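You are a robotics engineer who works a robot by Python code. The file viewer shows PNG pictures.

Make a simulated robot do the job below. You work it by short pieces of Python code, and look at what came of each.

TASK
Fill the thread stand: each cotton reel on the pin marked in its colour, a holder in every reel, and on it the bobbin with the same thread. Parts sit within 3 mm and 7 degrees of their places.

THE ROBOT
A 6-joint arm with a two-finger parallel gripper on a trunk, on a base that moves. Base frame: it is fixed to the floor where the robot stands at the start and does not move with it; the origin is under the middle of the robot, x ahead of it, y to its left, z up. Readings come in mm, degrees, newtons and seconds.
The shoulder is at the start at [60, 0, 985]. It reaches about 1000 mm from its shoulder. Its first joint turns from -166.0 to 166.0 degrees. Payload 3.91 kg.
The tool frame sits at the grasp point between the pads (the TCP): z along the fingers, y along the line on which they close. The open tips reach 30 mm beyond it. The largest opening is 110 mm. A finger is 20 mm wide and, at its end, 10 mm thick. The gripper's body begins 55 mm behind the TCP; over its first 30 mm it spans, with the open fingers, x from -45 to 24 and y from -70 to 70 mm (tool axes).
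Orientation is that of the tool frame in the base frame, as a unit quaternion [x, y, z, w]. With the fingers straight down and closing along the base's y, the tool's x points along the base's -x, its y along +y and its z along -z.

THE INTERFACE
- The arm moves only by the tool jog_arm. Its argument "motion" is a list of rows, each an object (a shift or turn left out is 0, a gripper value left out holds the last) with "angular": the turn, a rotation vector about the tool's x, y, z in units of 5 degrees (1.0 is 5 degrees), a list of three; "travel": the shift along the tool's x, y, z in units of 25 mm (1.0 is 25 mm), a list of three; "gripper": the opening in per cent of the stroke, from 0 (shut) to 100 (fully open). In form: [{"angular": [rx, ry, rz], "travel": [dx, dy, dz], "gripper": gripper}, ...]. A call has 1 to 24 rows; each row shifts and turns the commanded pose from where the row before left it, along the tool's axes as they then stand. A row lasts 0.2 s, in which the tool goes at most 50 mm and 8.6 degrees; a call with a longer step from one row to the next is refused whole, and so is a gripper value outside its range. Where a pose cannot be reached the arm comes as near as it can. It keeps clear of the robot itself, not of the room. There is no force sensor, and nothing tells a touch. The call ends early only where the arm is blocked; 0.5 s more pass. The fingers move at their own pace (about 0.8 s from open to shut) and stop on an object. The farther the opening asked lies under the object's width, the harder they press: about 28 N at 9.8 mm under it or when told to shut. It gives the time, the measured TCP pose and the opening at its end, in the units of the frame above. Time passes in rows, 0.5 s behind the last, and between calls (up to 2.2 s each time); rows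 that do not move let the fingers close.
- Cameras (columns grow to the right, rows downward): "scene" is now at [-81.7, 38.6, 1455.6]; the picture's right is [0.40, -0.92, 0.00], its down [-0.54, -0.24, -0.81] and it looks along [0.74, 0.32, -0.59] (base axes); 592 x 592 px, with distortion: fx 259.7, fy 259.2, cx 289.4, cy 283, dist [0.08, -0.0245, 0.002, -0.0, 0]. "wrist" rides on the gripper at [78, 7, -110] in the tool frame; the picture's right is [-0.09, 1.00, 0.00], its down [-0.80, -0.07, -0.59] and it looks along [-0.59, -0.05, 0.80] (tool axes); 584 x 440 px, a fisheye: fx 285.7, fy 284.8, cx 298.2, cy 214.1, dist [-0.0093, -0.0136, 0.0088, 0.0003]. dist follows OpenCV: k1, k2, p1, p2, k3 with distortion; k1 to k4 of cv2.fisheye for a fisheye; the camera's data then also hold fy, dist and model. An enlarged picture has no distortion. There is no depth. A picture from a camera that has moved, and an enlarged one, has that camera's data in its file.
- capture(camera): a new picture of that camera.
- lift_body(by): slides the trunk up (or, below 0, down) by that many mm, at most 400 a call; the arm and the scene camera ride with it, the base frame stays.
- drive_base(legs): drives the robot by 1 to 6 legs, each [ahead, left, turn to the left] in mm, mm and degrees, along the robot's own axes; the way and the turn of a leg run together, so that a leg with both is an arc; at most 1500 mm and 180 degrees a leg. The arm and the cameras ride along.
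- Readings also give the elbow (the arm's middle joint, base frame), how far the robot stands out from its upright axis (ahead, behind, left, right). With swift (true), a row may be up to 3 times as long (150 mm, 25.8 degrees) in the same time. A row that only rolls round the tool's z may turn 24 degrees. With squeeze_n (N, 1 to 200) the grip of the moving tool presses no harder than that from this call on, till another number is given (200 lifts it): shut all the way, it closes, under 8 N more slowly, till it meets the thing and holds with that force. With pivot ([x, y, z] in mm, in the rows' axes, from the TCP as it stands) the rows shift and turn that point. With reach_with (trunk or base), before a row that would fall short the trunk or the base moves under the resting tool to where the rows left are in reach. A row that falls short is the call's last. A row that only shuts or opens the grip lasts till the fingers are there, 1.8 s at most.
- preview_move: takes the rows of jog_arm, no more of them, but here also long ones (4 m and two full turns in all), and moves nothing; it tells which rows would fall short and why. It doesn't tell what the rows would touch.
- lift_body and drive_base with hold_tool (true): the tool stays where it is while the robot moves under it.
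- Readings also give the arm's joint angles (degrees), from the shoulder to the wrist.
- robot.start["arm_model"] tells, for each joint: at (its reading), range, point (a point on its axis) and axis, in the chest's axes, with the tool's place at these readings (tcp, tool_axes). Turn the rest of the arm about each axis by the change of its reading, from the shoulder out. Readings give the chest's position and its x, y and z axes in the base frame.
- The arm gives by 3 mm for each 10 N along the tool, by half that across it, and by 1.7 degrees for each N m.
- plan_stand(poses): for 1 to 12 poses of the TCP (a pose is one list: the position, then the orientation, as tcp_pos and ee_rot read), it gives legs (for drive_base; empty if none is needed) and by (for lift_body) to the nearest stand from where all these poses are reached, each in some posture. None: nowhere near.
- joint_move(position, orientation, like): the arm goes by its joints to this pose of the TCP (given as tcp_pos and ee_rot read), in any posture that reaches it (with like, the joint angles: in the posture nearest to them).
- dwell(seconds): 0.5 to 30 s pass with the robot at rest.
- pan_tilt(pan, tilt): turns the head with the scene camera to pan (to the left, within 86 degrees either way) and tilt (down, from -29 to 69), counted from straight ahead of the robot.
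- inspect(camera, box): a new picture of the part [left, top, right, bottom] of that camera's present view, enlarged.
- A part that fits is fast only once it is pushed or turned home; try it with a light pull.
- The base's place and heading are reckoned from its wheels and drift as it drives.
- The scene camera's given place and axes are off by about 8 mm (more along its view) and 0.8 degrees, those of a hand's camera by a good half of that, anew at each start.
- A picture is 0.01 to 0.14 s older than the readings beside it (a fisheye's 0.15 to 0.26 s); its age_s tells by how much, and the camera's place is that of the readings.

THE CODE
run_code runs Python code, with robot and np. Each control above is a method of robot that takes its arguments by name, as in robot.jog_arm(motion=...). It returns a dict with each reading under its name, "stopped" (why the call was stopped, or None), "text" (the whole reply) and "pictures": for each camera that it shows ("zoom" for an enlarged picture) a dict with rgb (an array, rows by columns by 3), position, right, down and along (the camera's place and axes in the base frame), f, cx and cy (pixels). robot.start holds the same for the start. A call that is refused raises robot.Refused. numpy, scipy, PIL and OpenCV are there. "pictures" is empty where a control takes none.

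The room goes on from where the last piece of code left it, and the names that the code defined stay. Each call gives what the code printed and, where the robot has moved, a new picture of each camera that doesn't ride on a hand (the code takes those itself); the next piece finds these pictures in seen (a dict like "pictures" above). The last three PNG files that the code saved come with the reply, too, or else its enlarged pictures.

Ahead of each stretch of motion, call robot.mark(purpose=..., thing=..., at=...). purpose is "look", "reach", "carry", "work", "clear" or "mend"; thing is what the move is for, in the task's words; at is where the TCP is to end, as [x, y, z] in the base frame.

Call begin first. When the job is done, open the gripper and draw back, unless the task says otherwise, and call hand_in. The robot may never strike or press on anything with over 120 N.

Request:
begin()

```text
The code runs in /workdir/runs/start0.
time_s: 0.0
tcp_pos: [434.7, 49.4, 1113.1]
ee_rot: [0.0, 1.0, 0.0, -0.001]
width: 110.0
joint angles: [-17.4, 9.6, 0.0, 88.1, 0.0, 82.2, 17.4]
elbow: [82.4, 7.0, 1417.8]
trunk travel left (down, up): [-400.0, 140.0]
robot x, y, heading: [-1.5, -2.6, 0.2]
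stands out: [481.0, 280.0, 280.0, 280.0]
chest position: [0.3, -0.6, 984.6]
chest axes: [[1.0, 0.0, -0.0004], [0.0, 1.0, -0.0002], [0.0004, 0.0002, 1.0]]
head pan, tilt: [23.6, 36.3]
at 0 s; pictures: scene
```

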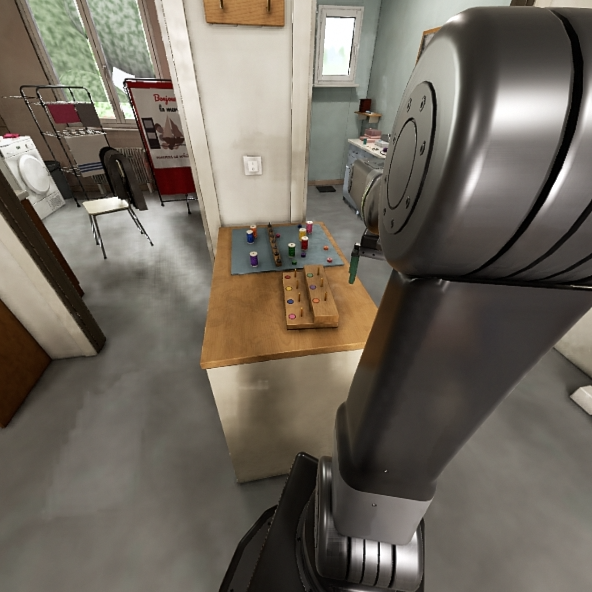

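```python
import json
print({k:v for k,v in robot.start.items() if k not in('pictures',)})
from PIL import Image
def save(p,name):
    Image.fromarray(p['rgb']).save(name)
r=robot.inspect(camera='scene',box=[220,205,360,345]); z=r['pictures']['zoom']; save(z,'a.png'); print({k:v for k,v in z.items() if k!='rgb'}, z['rgb'].shape)
r=robot.capture(camera='wrist'); w=r['pictures']['wrist']; save(w,'b.png'); print({k:v for k,v in w.items() if k!='rgb'})
```

```text
{'stopped': None, 'text': 'time_s: 0.0\ntcp_pos: [434.7, 49.4, 1113.1]\nee_rot: [0.0, 1.0, 0.0, -0.001]\nwidth: 110.0\njoint angles: [-17.4, 9.6, 0.0, 88.1, 0.0, 82.2, 17.4]\nelbow: [82.4, 7.0, 1417.8]\ntrunk travel left (down, up): [-400.0, 140.0]\nrobot x, y, heading: [-1.5, -2.6, 0.2]\nstands out: [481.0, 280.0, 280.0, 280.0]\nchest position: [0.3, -0.6, 984.6]\nchest axes: [[1.0, 0.0, -0.0004], [0.0, 1.0, -0.0002], [0.0004, 0.0002, 1.0]]\nhead pan, tilt: [23.6, 36.3]', 'time_s': 0.0, 'tcp_pos': [434.7, 49.4, 1113.1], 'ee_rot': [0.0, 1.0, 0.0, -0.001], 'width': 110.0, 'joint angles': [-17.4, 9.6, 0.0, 88.1, 0.0, 82.2, 17.4], 'elbow': [82.4, 7.0, 1417.8], 'trunk travel left (down, up)': [-400.0, 140.0], 'robot x, y, heading': [-1.5, -2.6, 0.2], 'stands out': [481.0, 280.0, 280.0, 280.0], 'chest position': [0.3, -0.6, 984.6], 'chest axes': [[1.0, 0.0, -0.0004], [0.0, 1.0, -0.0002], [0.0004, 0.0002, 1.0]], 'head pan, tilt': [23.6, 36.3], 'arm_model': {'at': [-17.42, 9.65, 0.0, 88.14, 0.0, 82.21, 17.42], 'range': [[-164.0, 164.0], [-84.0, 118.0], [0.0, 0.0], [2.0, 152.0], [-164.0, 164.0], [-115.0, 115.0], [-172.0, 172.0]], 'point': [[59.7, -0.2, -179.9], [59.6, -0.2, 0.1], [80.2, 6.2, 127.3], [81.2, 6.5, 432.4], [183.7, 38.7, 367.4], [434.6, 49.2, 334.3], [434.6, 49.2, 264.3]], 'axis': [[0.0004, 0.0002, -1.0], [-0.2994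, 0.9541, 0.0001], [0.0, 0.0, 0.0], [-0.2994, 0.9541, 0.0001], [0.9454, 0.2967, -0.135], [-0.2994, 0.9541, 0.0], [0.0005, 0.0002, -1.0]], 'slides': [False, False, False, False, False, False, False], 'tcp': [434.7, 49.2, 129.3], 'tool_axes': [[-1.0, -0.0001, -0.0005], [-0.0001, 1.0, 0.0002], [0.0005, 0.0002, -1.0]]}}
{'position': array([ -81.7,   38.6, 1455.6]), 'right': array([ 0.4002, -0.9164,  0.    ]), 'down': array([-0.5425, -0.2369, -0.8059]), 'along': array([ 0.7386,  0.3225, -0.592 ]), 'f': 1102.0, 'cx': 293.3, 'cy': 329.8, 'age_s': 0.044} (592, 592, 3)
{'position': array([ 356.6,   56.5, 1225.8]), 'right': array([ 8.770e-02,  9.961e-01, -2.000e-04]), 'down': array([ 0.8008, -0.0704,  0.5949]), 'along': array([ 0.5925, -0.0524, -0.8039]), 'f': 285.7, 'cx': 298.2, 'cy': 214.1, 'fy': 284.8, 'dist': array([-0.0093, -0.0136,  0.0088,  0.0003]), 'model': 'fisheye', 'age_s': 0.191}
at 0 s; pictures: a.png, b.png
```

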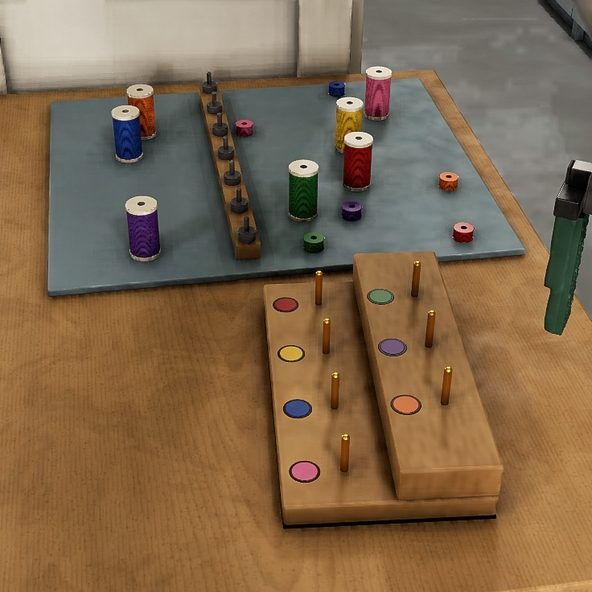

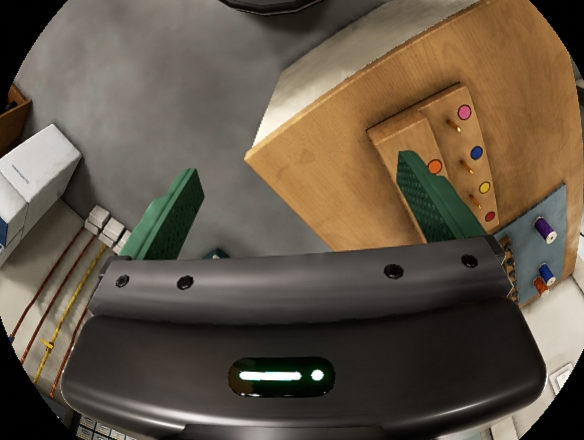

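```python
S0=robot.capture(camera='scene')['pictures']['scene']
print({k:v for k,v in S0.items() if k!='rgb'})
Z={}
for n,b in dict(a=[230,215,290,275],b=[280,212,345,277],c=[275,260,350,335]).items():
    z=robot.inspect(camera='scene',box=b)['pictures']['zoom']; Z[n]=z
    Image.fromarray(z['rgb']).resize((1184,1184),Image.LANCZOS).save(n+'.png'); print({k:v for k,v in z.items() if k!='rgb'})
```

```text
{'position': array([ -81.7,   38.6, 1455.6]), 'right': array([ 0.4002, -0.9164,  0.    ]), 'down': array([-0.5425, -0.2369, -0.8059]), 'along': array([ 0.7386,  0.3225, -0.592 ]), 'f': 259.7, 'cx': 289.4, 'cy': 283.0, 'fy': 259.2, 'dist': array([ 0.08  , -0.0245,  0.002 , -0.    ,  0.    ]), 'model': 'radial', 'age_s': 0.044}
{'position': array([ -81.7,   38.6, 1455.6]), 'right': array([ 0.4002, -0.9164,  0.    ]), 'down': array([-0.5425, -0.2369, -0.8059]), 'along': array([ 0.7386,  0.3225, -0.592 ]), 'f': 2565.4, 'cx': 585.1, 'cy': 670.6, 'age_s': 0.044}
{'position': array([ -81.7,   38.6, 1455.6]), 'right': array([ 0.4002, -0.9164,  0.    ]), 'down': array([-0.5425, -0.2369, -0.8059]), 'along': array([ 0.7386,  0.3225, -0.592 ]), 'f': 2371.0, 'cx': 86.0, 'cy': 646.7, 'age_s': 0.044}
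{'position': array([ -81.7,   38.6, 1455.6]), 'right': array([ 0.4002, -0.9164,  0.    ]), 'down': array([-0.5425, -0.2369, -0.8059]), 'along': array([ 0.7386,  0.3225, -0.592 ]), 'f': 2052.3, 'cx': 114.5, 'cy': 181.9, 'age_s': 0.044}
at 0 s; pictures: a.png, b.png, c.png
```

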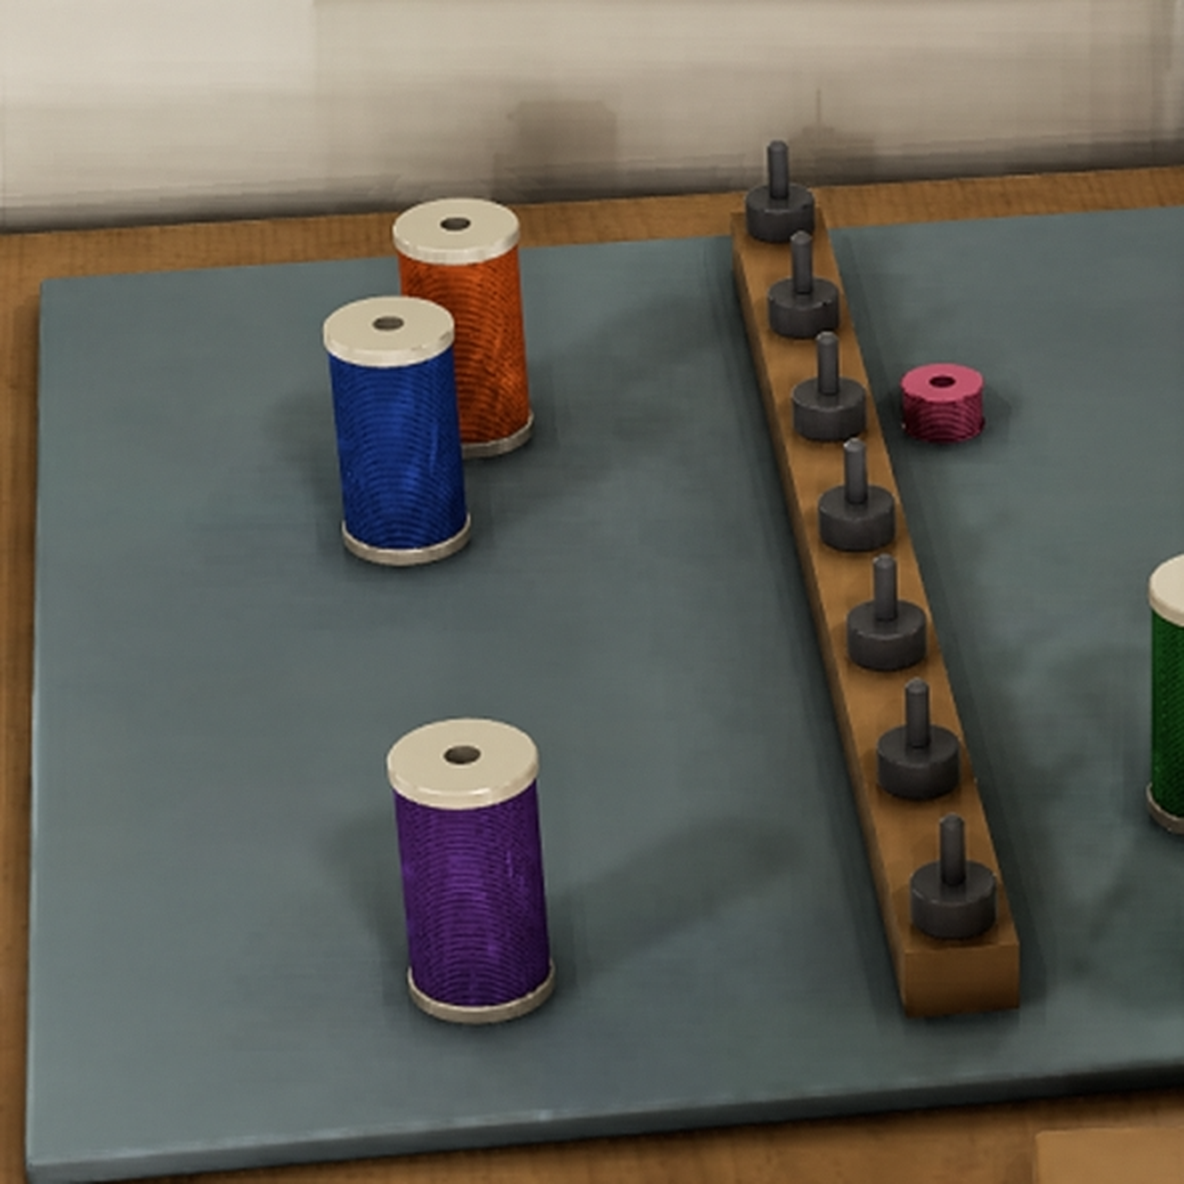

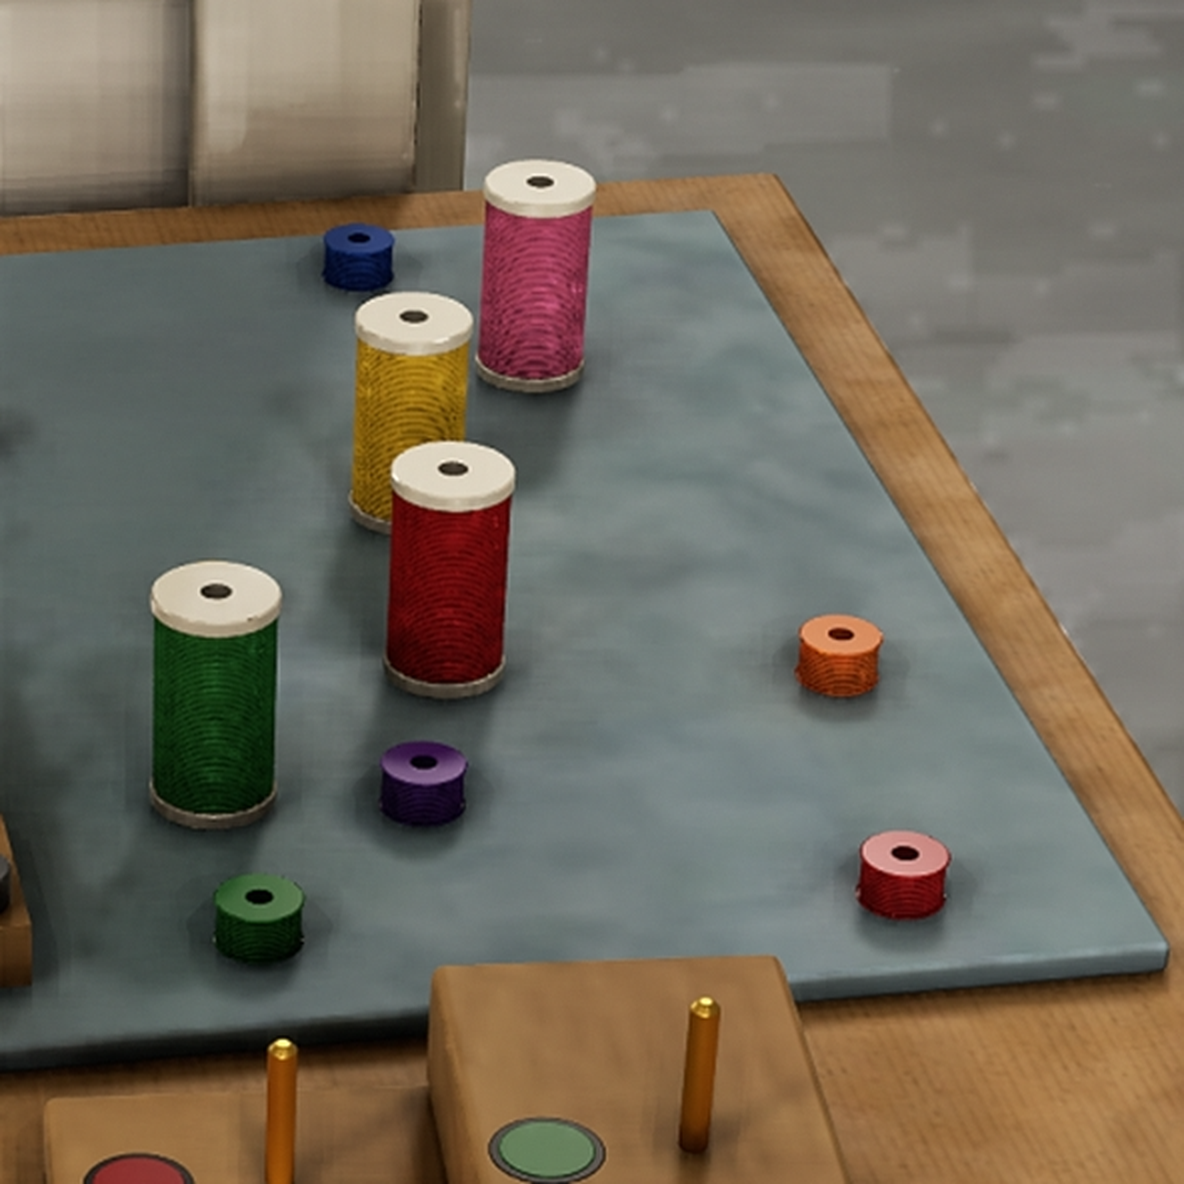

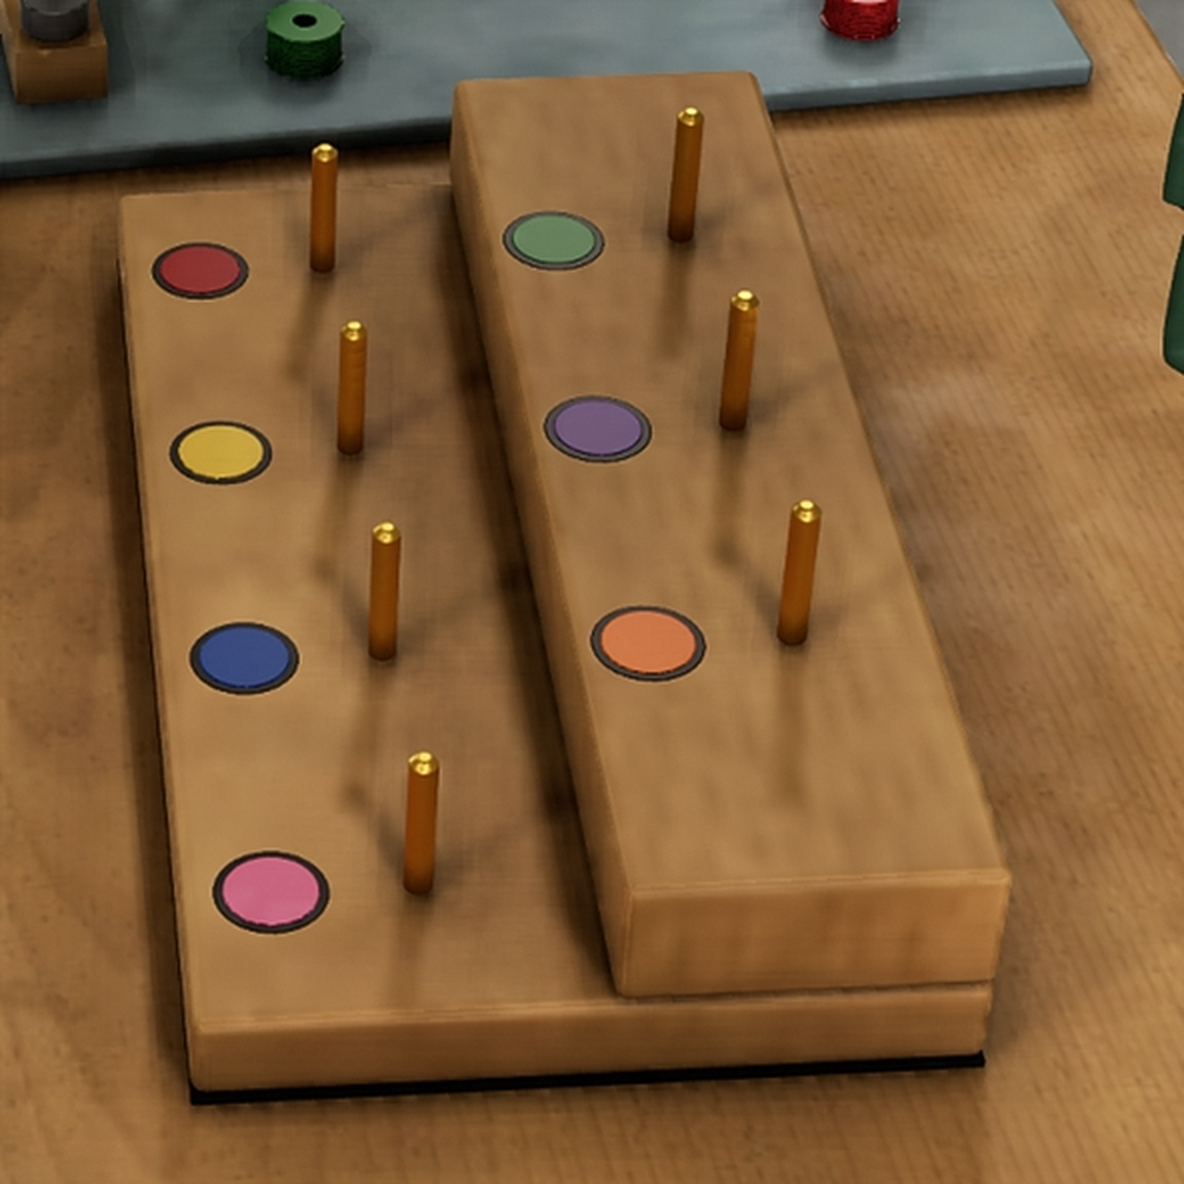

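```python
import cv2
from scipy.spatial.transform import Rotation as Rot
def camR(p): return np.array([p['right'],p['down'],p['along']]).T
def ray(p,u,v):
    u=float(u);v=float(v)
    fy=p.get('fy',p['f'])
    K=np.array([[p['f'],0,p['cx']],[0,fy,p['cy']],[0,0,1.]])
    m=p.get('model')
    if m=='fisheye':
        xd=np.array([(u-p['cx'])/p['f'],(v-p['cy'])/fy]); td=np.linalg.norm(xd); k=p['dist']; t=td
        for i in range(30): t=td/(1+k[0]*t**2+k[1]*t**4+k[2]*t**6+k[3]*t**8)
        d=np.array([*(xd/max(td,1e-9)*np.sin(t)),np.cos(t)])
    elif m=='radial':
        x=cv2.undistortPointsIter(np.array([[[u,v]]]),K,np.array(p['dist']),None,None,(3,100,1e-9))[0,0]; d=np.array([x[0],x[1],1])
    else: d=np.array([(u-p['cx'])/p['f'],(v-p['cy'])/fy,1])
    d=camR(p)@d
    return d/np.linalg.norm(d)
def proj(p,X):
    X=np.atleast_2d(np.array(X,float)); c=(X-p['position'])@camR(p); fy=p.get('fy',p['f']); m=p.get('model')
    if m=='fisheye':
        r=np.hypot(c[:,0],c[:,1]); t=np.arctan2(r,c[:,2]); k=p['dist']; td=t*(1+k[0]*t**2+k[1]*t**4+k[2]*t**6+k[3]*t**8)
        x=c[:,0]/np.maximum(r,1e-9)*td; y=c[:,1]/np.maximum(r,1e-9)*td
    else:
        x=c[:,0]/c[:,2]; y=c[:,1]/c[:,2]
        if m=='radial':
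            k1,k2,p1,p2,k3=p['dist']; r2=x*x+y*y; s=1+k1*r2+k2*r2**2+k3*r2**3
            x,y=x*s+2*p1*x*y+p2*(r2+2*x*x), y*s+p1*(r2+2*y*y)+2*p2*x*y
    return np.stack([x*p['f']+p['cx'],y*fy+p['cy']],1)
def onz(p,u,v,z):
    d=ray(p,u,v); return p['position']+d*(z-p['position'][2])/d[2]
def tri(obs):
    A=np.zeros((3,3));b=np.zeros(3)
    for p,u,v in obs:
        d=ray(p,u,v);M=np.eye(3)-np.outer(d,d);A+=M;b+=M@p['position']
    X=np.linalg.solve(A,b)
    return X,[round(float(np.linalg.norm(np.cross(X-p['position'],ray(p,u,v)))),1) for p,u,v in obs]
def zoom(cam,box,name=None,s=2):
    z=robot.inspect(camera=cam,box=[int(round(b)) for b in box])['pictures']['zoom']
    if name:
        im=Image.fromarray(z['rgb']); im.resize((im.width*s,im.height*s),Image.LANCZOS).save(name)
    return z
np.set_printoptions(precision=1,suppress=True,linewidth=160)
W0=w
Z['w1']=zoom('wrist',[400,80,540,230],'a.png')
Z['w2']=zoom('wrist',[480,170,584,320],'b.png')
for k in ['w1','w2']: print({a:v for a,v in Z[k].items() if a!='rgb'},Z[k]['rgb'].shape)
```

```text
{'position': array([ 356.6,   56.5, 1225.8]), 'right': array([ 0.1,  1. , -0. ]), 'down': array([ 0.8, -0.1,  0.6]), 'along': array([ 0.6, -0.1, -0.8]), 'f': 624.9, 'cx': -233.5, 'cy': 495.3, 'age_s': 0.191} (584, 584, 3)
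{'position': array([ 356.6,   56.5, 1225.8]), 'right': array([ 0.1,  1. , -0. ]), 'down': array([ 0.8, -0.1,  0.6]), 'along': array([ 0.6, -0.1, -0.8]), 'f': 572.5, 'cx': -428.6, 'cy': 176.0, 'age_s': 0.191} (584, 584, 3)
at 0 s; pictures: a.png, b.png
```

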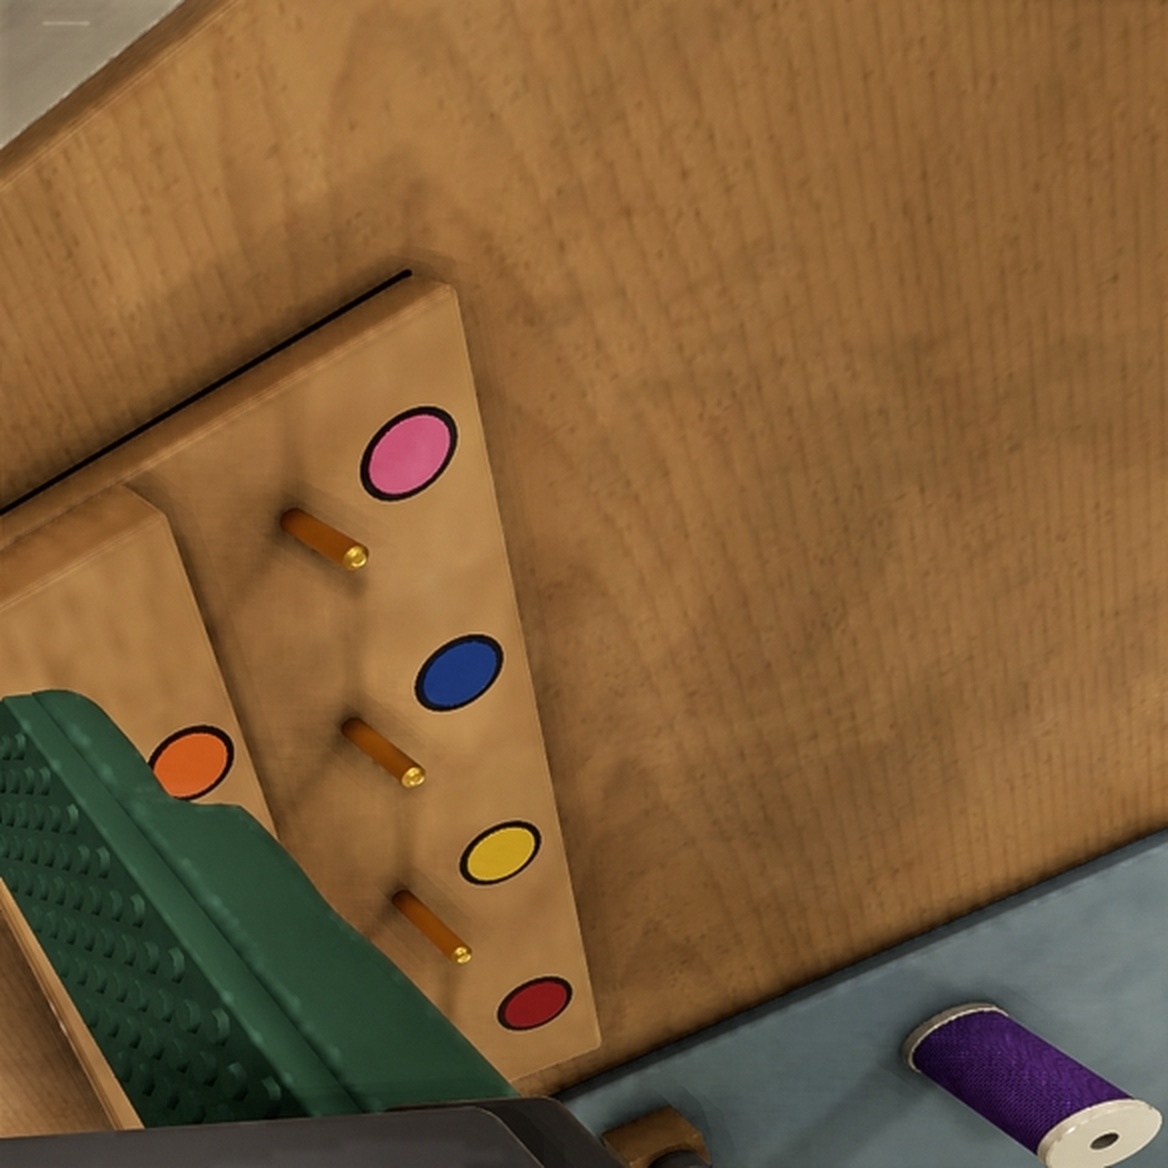

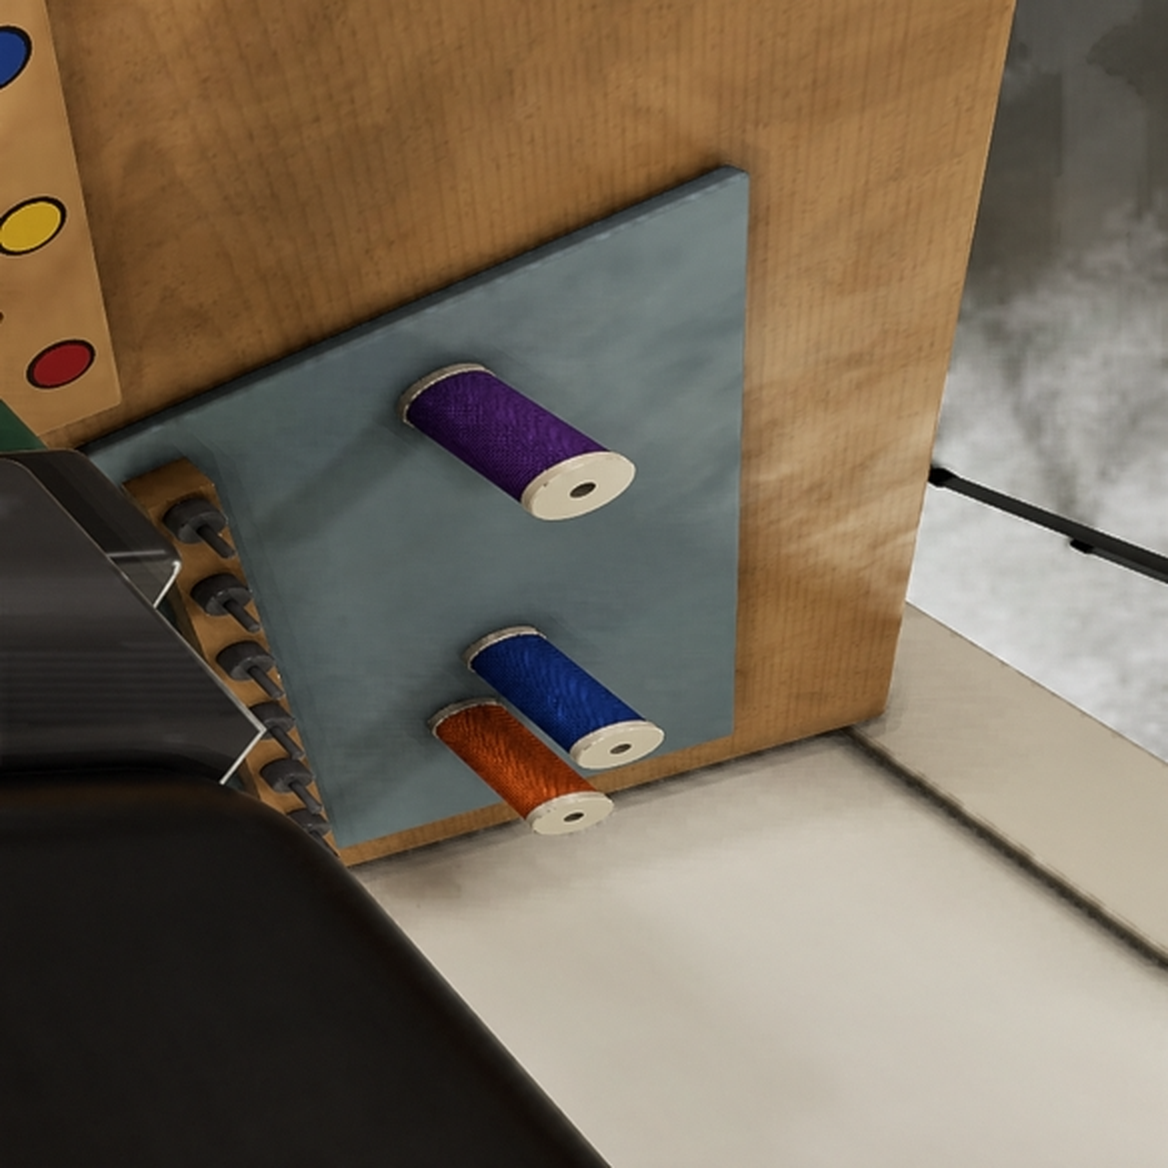

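```python
def h(u): return (u+0.5)/2-0.5
def T2(*o): 
    return tri([(Z[k],h(u),h(v)) for k,u,v in o])
pairs=dict(mpink=(('c',271,891),('w1',409,453)),mblue=(('c',244,657),('w1',459,672)),myel=(('c',220,452),('w1',500,852)),mred=(('c',200,270),('w1',535,1003)),
 ppink=(('c',423,760),('w1',357,557)),pblue=(('c',386,530),('w1',414,777)),pyel=(('c',354,328),('w1',462,955)),
 rpur=(('a',462,755),('w2',582,489)),rblue=(('a',388,323),('w2',621,748)),rora=(('a',455,224),('w2',574,817)),
 matc=(('a',27,1165),('w2',748,176)),matc2=(('a',42,282),('w2',733,735)),hold=(('a',952,820),('w2',230,552)),mora=(('c',648,643),('w1',191,762)))
for k,o in pairs.items(): print(k,*T2(*o))
```

```text
mpink [450.4 261.7 905.1] [0.8, 0.8]
mblue [508.1 292.1 908. ] [1.5, 1.5]
myel [565.7 322.5 910.1] [2.3, 2.3]
mred [622.8 352.6 912.4] [3.0, 3.0]
ppink [462.9 236.3 937.8] [0.6, 0.6]
pblue [520.5 266.5 940.4] [1.4, 1.4]
pyel [576.9 296.4 943.4] [2.3, 2.3]
rpur [666.3 516.5 947.9] [5.3, 5.3]
rblue [822.  626.1 950.4] [7.1, 7.1]
rora [873.1 638.6 951. ] [7.3, 7.3]
matc [581.8 569.7 890.6] [3.9, 3.9]
matc2 [902.9 780.2 897.6] [7.5, 7.5]
hold [699.2 425.9 937.3] [4.8, 4.8]
mora [510.9 208.5 939.5] [0.1, 0.1]
at 0 s; pictures: none, as the robot has not moved
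```

```python
zt=885
for n,(u,v) in dict(nl=(201,363),nr_edge=(362,343),fl=(219,228),fr=(323,222),re=(375,305)).items(): print(n,onz(S0,u,v,zt))
print('w corner',onz(W0,245,155,zt), onz(W0,480,2,zt))
print('floor', onz(S0,238,484,0),onz(S0,97,354,0),onz(S0,50,360,0),onz(S0,2,428,0),onz(S0,570,397,0))
th=np.radians(27.8); U=np.array([np.cos(th),np.sin(th),0]); V=np.array([-np.sin(th),np.cos(th),0])
def uv(X): return np.array([X@U,X@V,X[2]])
it={}
for n,(k,u,v,z) in dict(rpur=('a',462,755,946),rblue=('a',388,323,946),rora=('a',455,224,946),rgreen=('b',215,591,946),rred=('b',452,468,946),ryel=('b',413,316,946),rpink=('b',539,181,946),
  bpink=('a',942,381,903),bblue=('b',358,238,903),bora=('b',840,634,903),bpur=('b',423,762,903),bgreen=('b',259,896,903),bred=('b',905,853,903),
  h0=('a',952,820,935),h1=('a',917,684,935),h6=('a',777,145,935),
  ppink=('c',423,760,937),pblue=('c',386,530,937),pyel=('c',354,328,937),pred=('c',324,150,937),pora=('c',806,508,967),ppur=('c',744,297,967),pgreen=('c',690,114,967)).items():
    it[n]=onz(Z[k],h(u),h(v),z); print(n,it[n],uv(it[n]))
for n,(u,v) in dict(nl=(201,363),nr_edge=(362,343),fl=(219,228),fr=(323,222),re=(375,305)).items(): print(n,uv(onz(S0,u,v,zt)))
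print(uv(onz(W0,245,155,zt)))
for u,v in [(238,484),(97,354),(50,360),(2,428),(570,397)]: print(uv(onz(S0,u,v,0)))
Image.fromarray(S0['rgb']).resize((1184,1184),Image.LANCZOS).save('a.png')
```

```text
nl [218.5 419.  885. ]
nr_edge [451.3  49.5 885. ]
fl [925.6 875.  885. ]
fr [1216.7  406.7  885. ]
re [631.   41.5 885. ]
w corner [504.9 -27.  885. ] [298.8 289.1 885. ]
floor [235.2 430.3   0. ] [ 481.4 1693.7    0. ] [ 336.8 1922.9    0. ] [ -25.  1691.7    0. ] [ 1371.5 -1075.4     0. ]
rpur [678.2 524.1 946. ] [844.3 147.3 946. ]
rblue [844.6 639.4 946. ] [1045.4  171.7  946. ]
rora [898.4 652.8 946. ] [1099.2  158.5  946. ]
rgreen [805.4 415.4 946. ] [906.2  -8.2 946. ]
rred [884.9 388.1 946. ] [963.8 -69.4 946. ]
ryel [960.4 427.4 946. ] [1048.9  -69.9  946. ]
rpink [1052.8  427.3  946. ] [1130.5 -113.   946. ]
bpink [948.5 549.4 903. ] [1095.2   43.6  903. ]
bblue [1090.4  493.2  903. ] [1194.6  -72.3  903. ]
bora [920.7 299.4 903. ] [ 954.1 -164.5  903. ]
bpur [822.3 369.8 903. ] [899.9 -56.4 903. ]
bgreen [752.3 381.8 903. ] [843.5 -13.1 903. ]
bred [827.6 255.5 903. ] [ 851.3 -160.   903. ]
h0 [711.1 432.2 935. ] [830.6  50.7 935. ]
h1 [758.1 462.8 935. ] [886.5  55.8 935. ]
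h6 [993.5 615.9 935. ] [1166.1   81.5  935. ]
ppink [464.4 237.2 937. ] [521.4  -6.8 937. ]
pblue [526.1 269.4 937. ] [591.  -7. 937.]
pyel [588.2 301.8 937. ] [661.1  -7.4 937. ]
pred [650.2 334.5 937. ] [731.2  -7.4 937. ]
pora [529.5 184.7 967. ] [554.5 -83.5 967. ]
ppur [591.7 217.2 967. ] [624.7 -83.9 967. ]
pgreen [653.3 249.3 967. ] [694.2 -84.1 967. ]
nl [388.7 268.7 885. ]
nr_edge [ 422.3 -166.7  885. ]
fl [1226.8  342.3  885. ]
fr [1266.  -207.8  885. ]
re [ 577.5 -257.6  885. ]
[ 434.  -259.3  885. ]
[408.7 271.    0. ]
[1215.8 1273.7    0. ]
[1194.7 1543.9    0. ]
[ 766.9 1508.1    0. ]
[  711.6 -1590.9     0. ]
at 0 s; pictures: a.png
```

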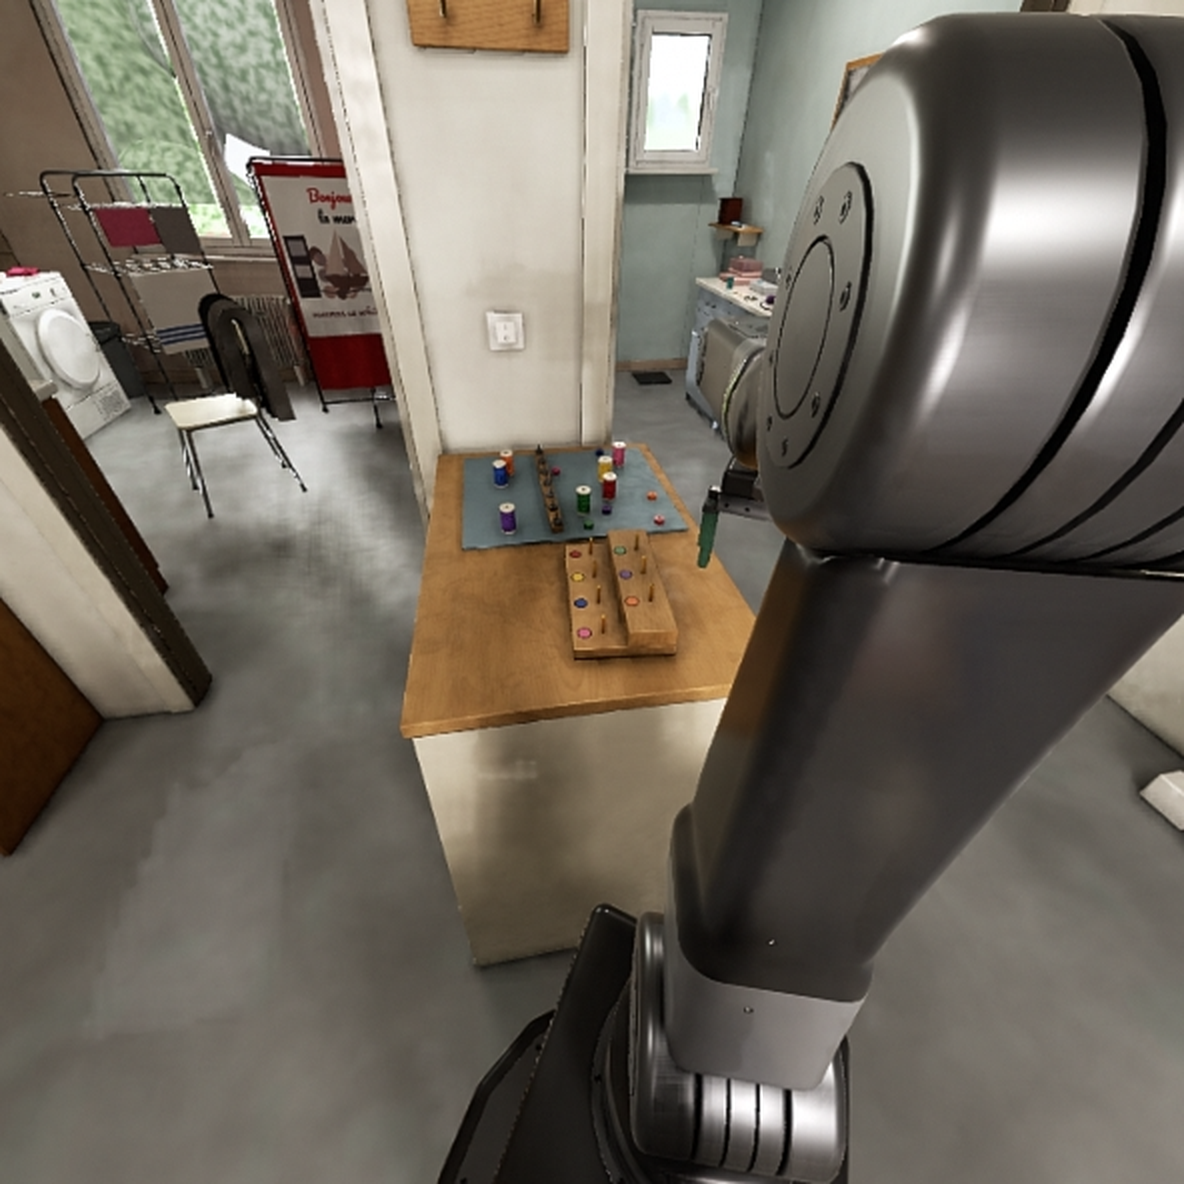

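```python
th=np.radians(32.8); U=np.array([np.cos(th),np.sin(th),0]); V=np.array([-np.sin(th),np.cos(th),0]); EZ=np.array([0,0,1.])
def xy(u,v,z=0): return u*U+v*V+z*EZ
for n in it: print(n,uv(it[n]))
def Rdown(yaw):  # fingers down, heading yaw (0 = start orientation)
    return Rot.from_euler('z',yaw,degrees=True)*Rot.from_quat([0,1,0,0])
im=cv2.resize(W0['rgb'],None,fx=2,fy=2,interpolation=cv2.INTER_CUBIC).copy()
for (u,v) in [(100,-620),(480,-620),(860,-620)]:
    pts=[xy(u+280*np.cos(a),v+280*np.sin(a),0) for a in np.linspace(0,2*np.pi,60)]
    cv2.polylines(im,[np.int32(proj(W0,pts)*2)],True,(255,0,0),1)
Image.fromarray(im).save('a.png')
q=Rdown(32.8).as_quat()
poses=[[*map(float,it[n]+[0,0,dz]),*map(float,q)] for n,dz in [('rora',100),('rblue',100),('bblue',20),('h6',100),('ppink',120),('pora',120),('bora',20),('bred',20),('rpink',100)]]
print(robot.plan_stand(poses=poses)['text'])
for p in [(80,157),(30,250),(100,205),(125,228),(215,250),(30,105)]: print(p,uv(onz(W0,*p,0)))
```

```text
rpur [854.   73.1 946. ]
rblue [1056.4   79.9  946. ]
rora [1108.8   62.1  946. ]
rgreen [902.  -87.1 946. ]
rred [ 954.1 -153.1  946. ]
ryel [1038.8 -161.   946. ]
rpink [1116.4 -211.1  946. ]
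bpink [1094.9  -52.   903. ]
bblue [1183.7 -176.1  903. ]
bora [ 936.1 -247.1  903. ]
bpur [ 891.6 -134.6  903. ]
bgreen [839.2 -86.6 903. ]
bred [ 834.1 -233.6  903. ]
h0 [831.8 -21.9 935. ]
h1 [887.9 -21.7 935. ]
h6 [1168.7  -20.4  935. ]
ppink [518.8 -52.2 937. ]
pblue [588.2 -58.5 937. ]
pyel [657.9 -65.  937. ]
pred [727.8 -71.1 937. ]
pora [ 545.1 -131.5  967. ]
ppur [ 615. -138.  967.]
pgreen [ 684.2 -144.3  967. ]
legs: [[1125.0, 0.0, 0.0], [0.0, 0.0, 90.0]]
by: 100.0
(80, 157) [  -56.3 -1448.6     0. ]
(30, 250) [ -161.9 -2942.8     0. ]
(100, 205) [  226.4 -1642.2     0. ]
(125, 228) [  452.9 -1648.4     0. ]
(215, 250) [  950.8 -1272.8     0. ]
(30, 105) [ -577.2 -1468.3     0. ]
at 0 s; pictures: scene, a.png
```

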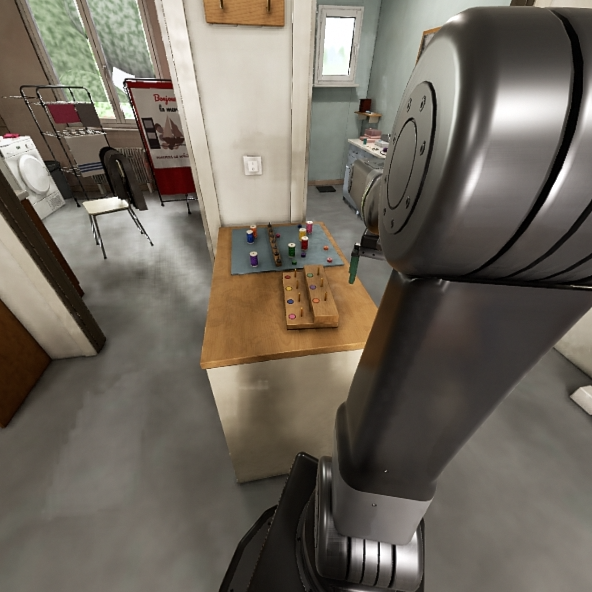

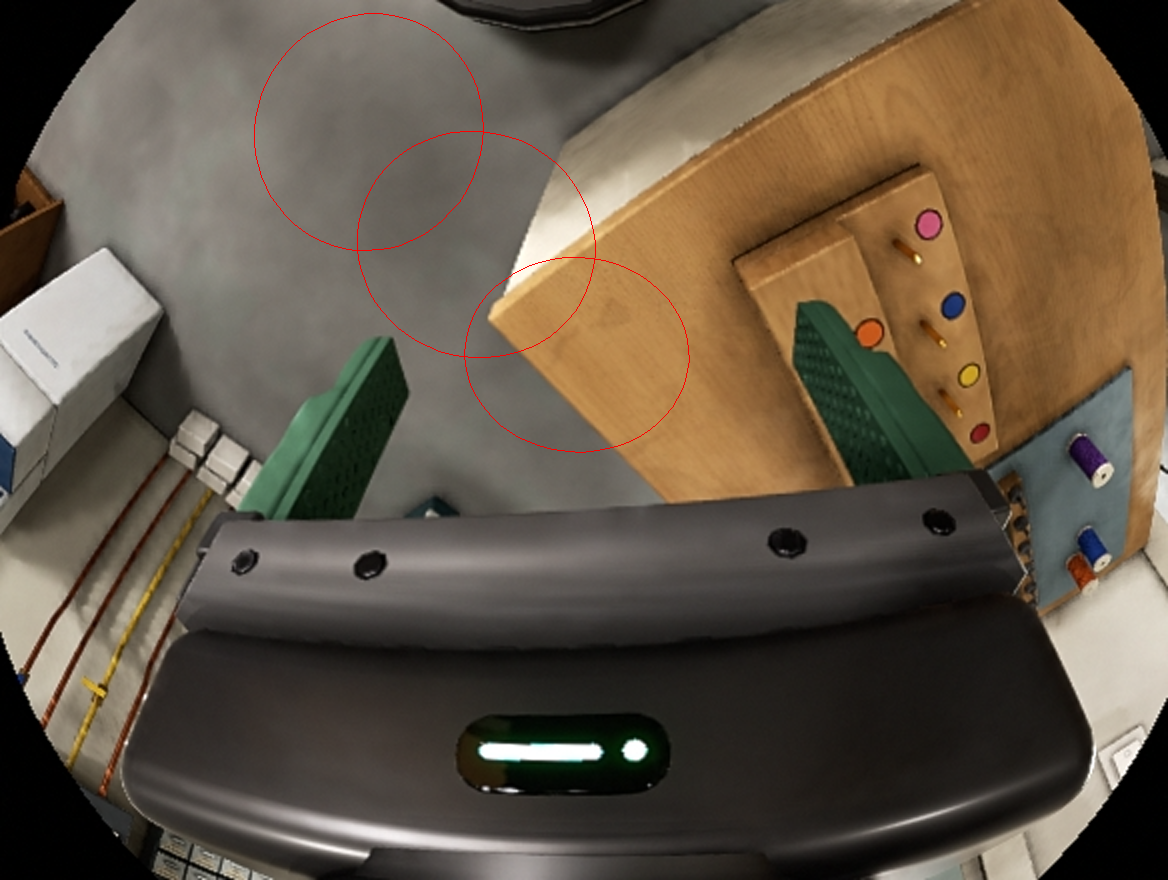

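```python
def leg_to(cur,goal):
    x,y,a=cur; X,Y,A=goal; d=np.radians(A-a); c=Rot.from_euler('z',-a,degrees=True).apply([X-x,Y-y,0])
    s=1 if abs(d)<1e-6 else (d/2)/np.sin(d/2)
    t=Rot.from_euler('z',-d/2).apply(c)*s
    return [float(t[0]),float(t[1]),float(A-a)]
def leg_path(cur,leg,n=30):
    out=[]
    for f in np.linspace(0,1,n):
        d=np.radians(leg[2])*f; s=1 if abs(d)<1e-6 else np.sin(d/2)/(d/2)
        c=Rot.from_euler('z',d/2+np.radians(cur[2])).apply([leg[0]*f*s,leg[1]*f*s,0]); out.append(c[:2]+cur[:2])
    return np.array(out)
def tabdist(P):
    u=P@U[:2]; v=P@V[:2]
    return np.hypot(np.maximum(0,np.maximum(410-u,u-1250)),np.maximum(0,np.maximum(-298-v,v-234)))
cur=robot.start['robot x, y, heading']
g1=xy(230,-665); L=leg_to(cur,[g1[0],g1[1],30]); print(g1,L,tabdist(leg_path(cur,L)).min())
robot.mark(purpose='reach',thing='cotton reels on the mat',at=[435,49,1113])
r=robot.drive_base(legs=[L],hold_tool=True); print(r['text'])
```

```text
[ 553.6 -434.4    0. ] [428.23008410120735, -567.8516572632225, 29.8] 335.2276081157721
time_s: 14.4
tcp_pos: [436.4, 45.8, 1112.5]
ee_rot: [0.003, 1.0, 0.001, 0.0]
width: 110.0
joint angles: [-88.6, 23.3, 0.0, 71.6, 0.0, 85.0, 118.5]
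elbow: [546.6, -297.6, 1400.0]
trunk travel left (down, up): [-400.0, 140.0]
robot x, y, heading: [557.4, -437.2, 29.3]
stands out: [280.0, 280.0, 547.0, 280.0]
chest position: [552.6, -437.3, 985.3]
chest axes: [[0.8708, 0.4917, 0.0003], [-0.4917, 0.8708, -0.0014], [-0.001, 0.001, 1.0]]
head pan, tilt: [23.6, 36.3]
at 14 s; pictures: scene
```

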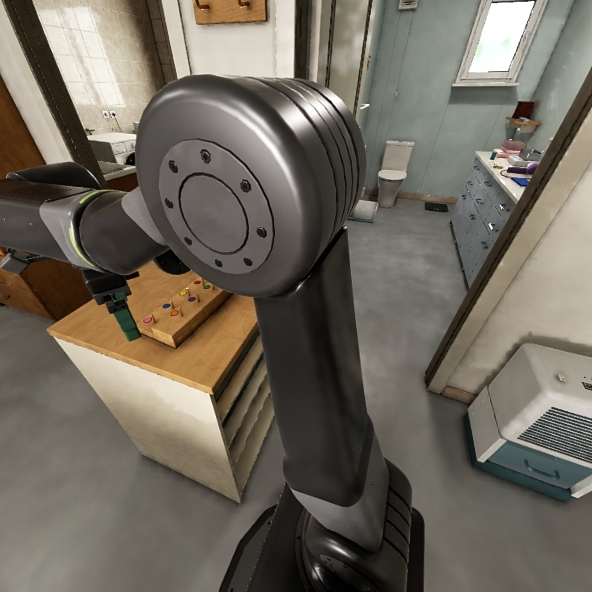

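```python
S1=seen['scene']; W1=robot.capture(camera='wrist')['pictures']['wrist']
for p in [(240,503),(274,415),(472,468),(465,420),(565,501),(427,390)]: print(p,uv(onz(S1,*p,0)))
for p in [(211,389),(257,328),(47,329)]: print(p,uv(onz(S1,*p,885)))
print(uv(onz(W1,245,155,zt)))
Z['s1']=zoom('scene',[130,260,230,360],'b.png')
Image.fromarray(W1['rgb']).resize((1168,880),Image.LANCZOS).save('a.png')
```

```text
(240, 503) [ 433.8 -293.3    0. ]
(274, 415) [ 821.5 -286.1    0. ]
(472, 468) [  933.6 -1246.7     0. ]
(465, 420) [ 1169.8 -1254.8     0. ]
(565, 501) [  939.6 -1593.7     0. ]
(427, 390) [ 1283.8 -1079.4     0. ]
(211, 389) [ 417.3 -327.9  885. ]
(257, 328) [ 629.9 -342.9  885. ]
(47, 329) [427.  221.5 885. ]
[ 408.  -298.8  885. ]
at 14 s; pictures: b.png, a.png
```

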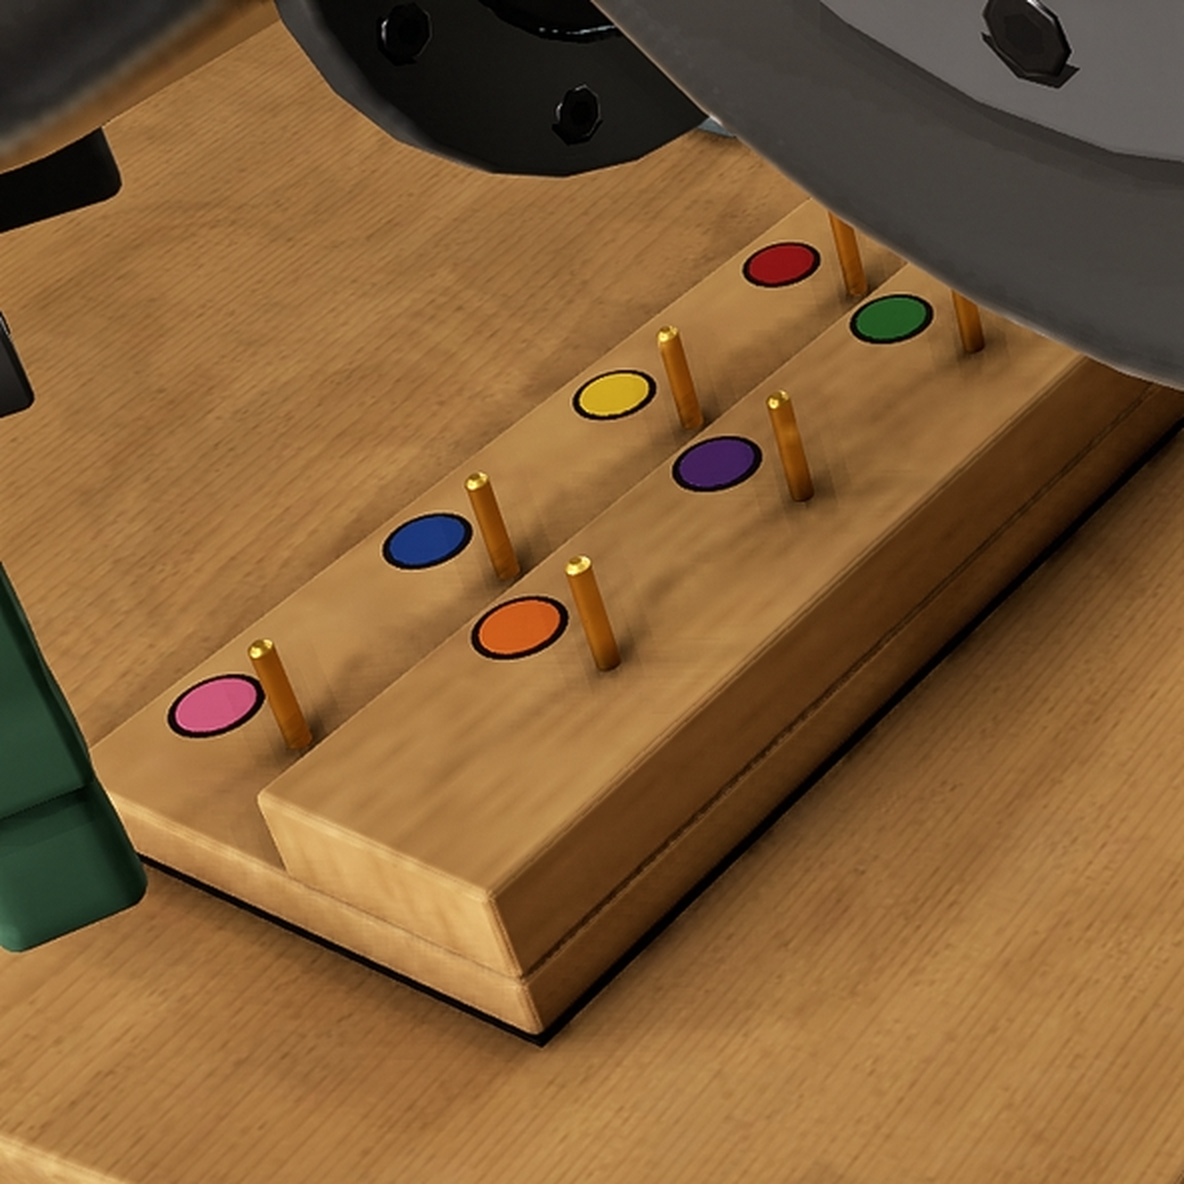

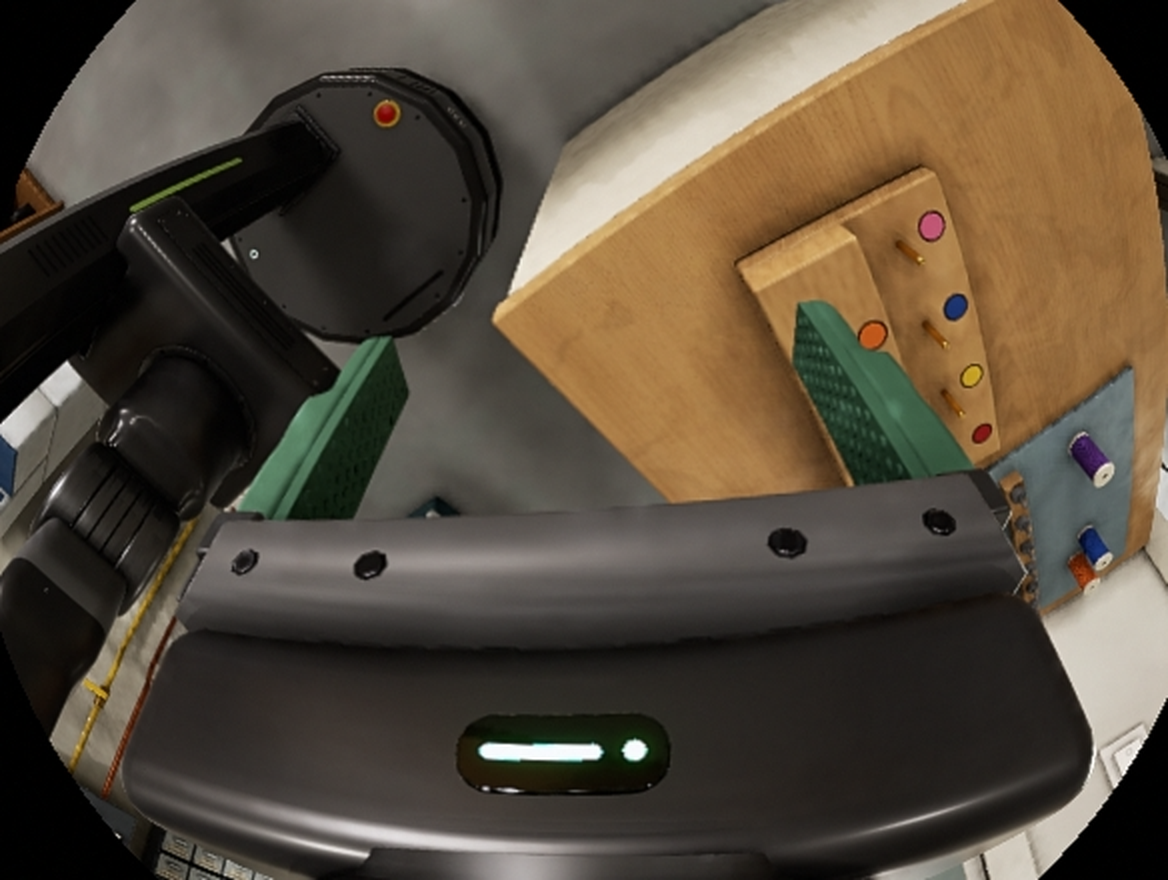

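```python
cur=r['robot x, y, heading']
g2=xy(795,-616); L=leg_to(cur,[g2[0],g2[1],36]); print(g2,L,tabdist(leg_path(cur,L)).min())
r=robot.drive_base(legs=[L],hold_tool=True); print(r['text'])
robot.mark(purpose='look',thing='thread stand and the parts on the mat',at=r['tcp_pos'])
r=robot.pan_tilt(pan=70,tilt=45); print(r['text'])
```

```text
[1001.9  -87.1    0. ] [563.4821543249956, 54.94971732630343, 6.699999999999999] 317.9999999999999
time_s: 23.7
tcp_pos: [435.4, 49.7, 1111.8]
ee_rot: [0.006, 1.0, -0.002, 0.002]
width: 110.0
joint angles: [-133.0, 31.6, 0.0, 59.6, 0.2, 88.8, 167.9]
elbow: [773.3, -93.6, 1378.6]
trunk travel left (down, up): [-400.0, 140.0]
robot x, y, heading: [897.2, -168.9, 34.2]
stands out: [280.0, 359.0, 517.0, 280.0]
chest position: [900.3, -167.0, 984.8]
chest axes: [[0.8264, 0.563, 0.0017], [-0.563, 0.8264, -0.0016], [-0.0023, 0.0004, 1.0]]
head pan, tilt: [23.6, 36.3]
cut short: leg 1
time_s: 25.2
tcp_pos: [435.7, 49.5, 1112.1]
ee_rot: [0.006, 1.0, -0.002, 0.001]
width: 110.0
joint angles: [-133.0, 31.6, 0.0, 59.7, 0.2, 88.8, 167.9]
elbow: [773.3, -93.6, 1378.6]
trunk travel left (down, up): [-400.0, 140.0]
robot x, y, heading: [897.1, -169.0, 34.2]
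stands out: [280.0, 359.0, 517.0, 280.0]
chest position: [900.4, -167.3, 984.8]
chest axes: [[0.8264, 0.563, 0.0017], [-0.563, 0.8264, -0.0014], [-0.0021, 0.0002, 1.0]]
head pan, tilt: [69.9, 45.0]
at 25 s; pictures: scene
```

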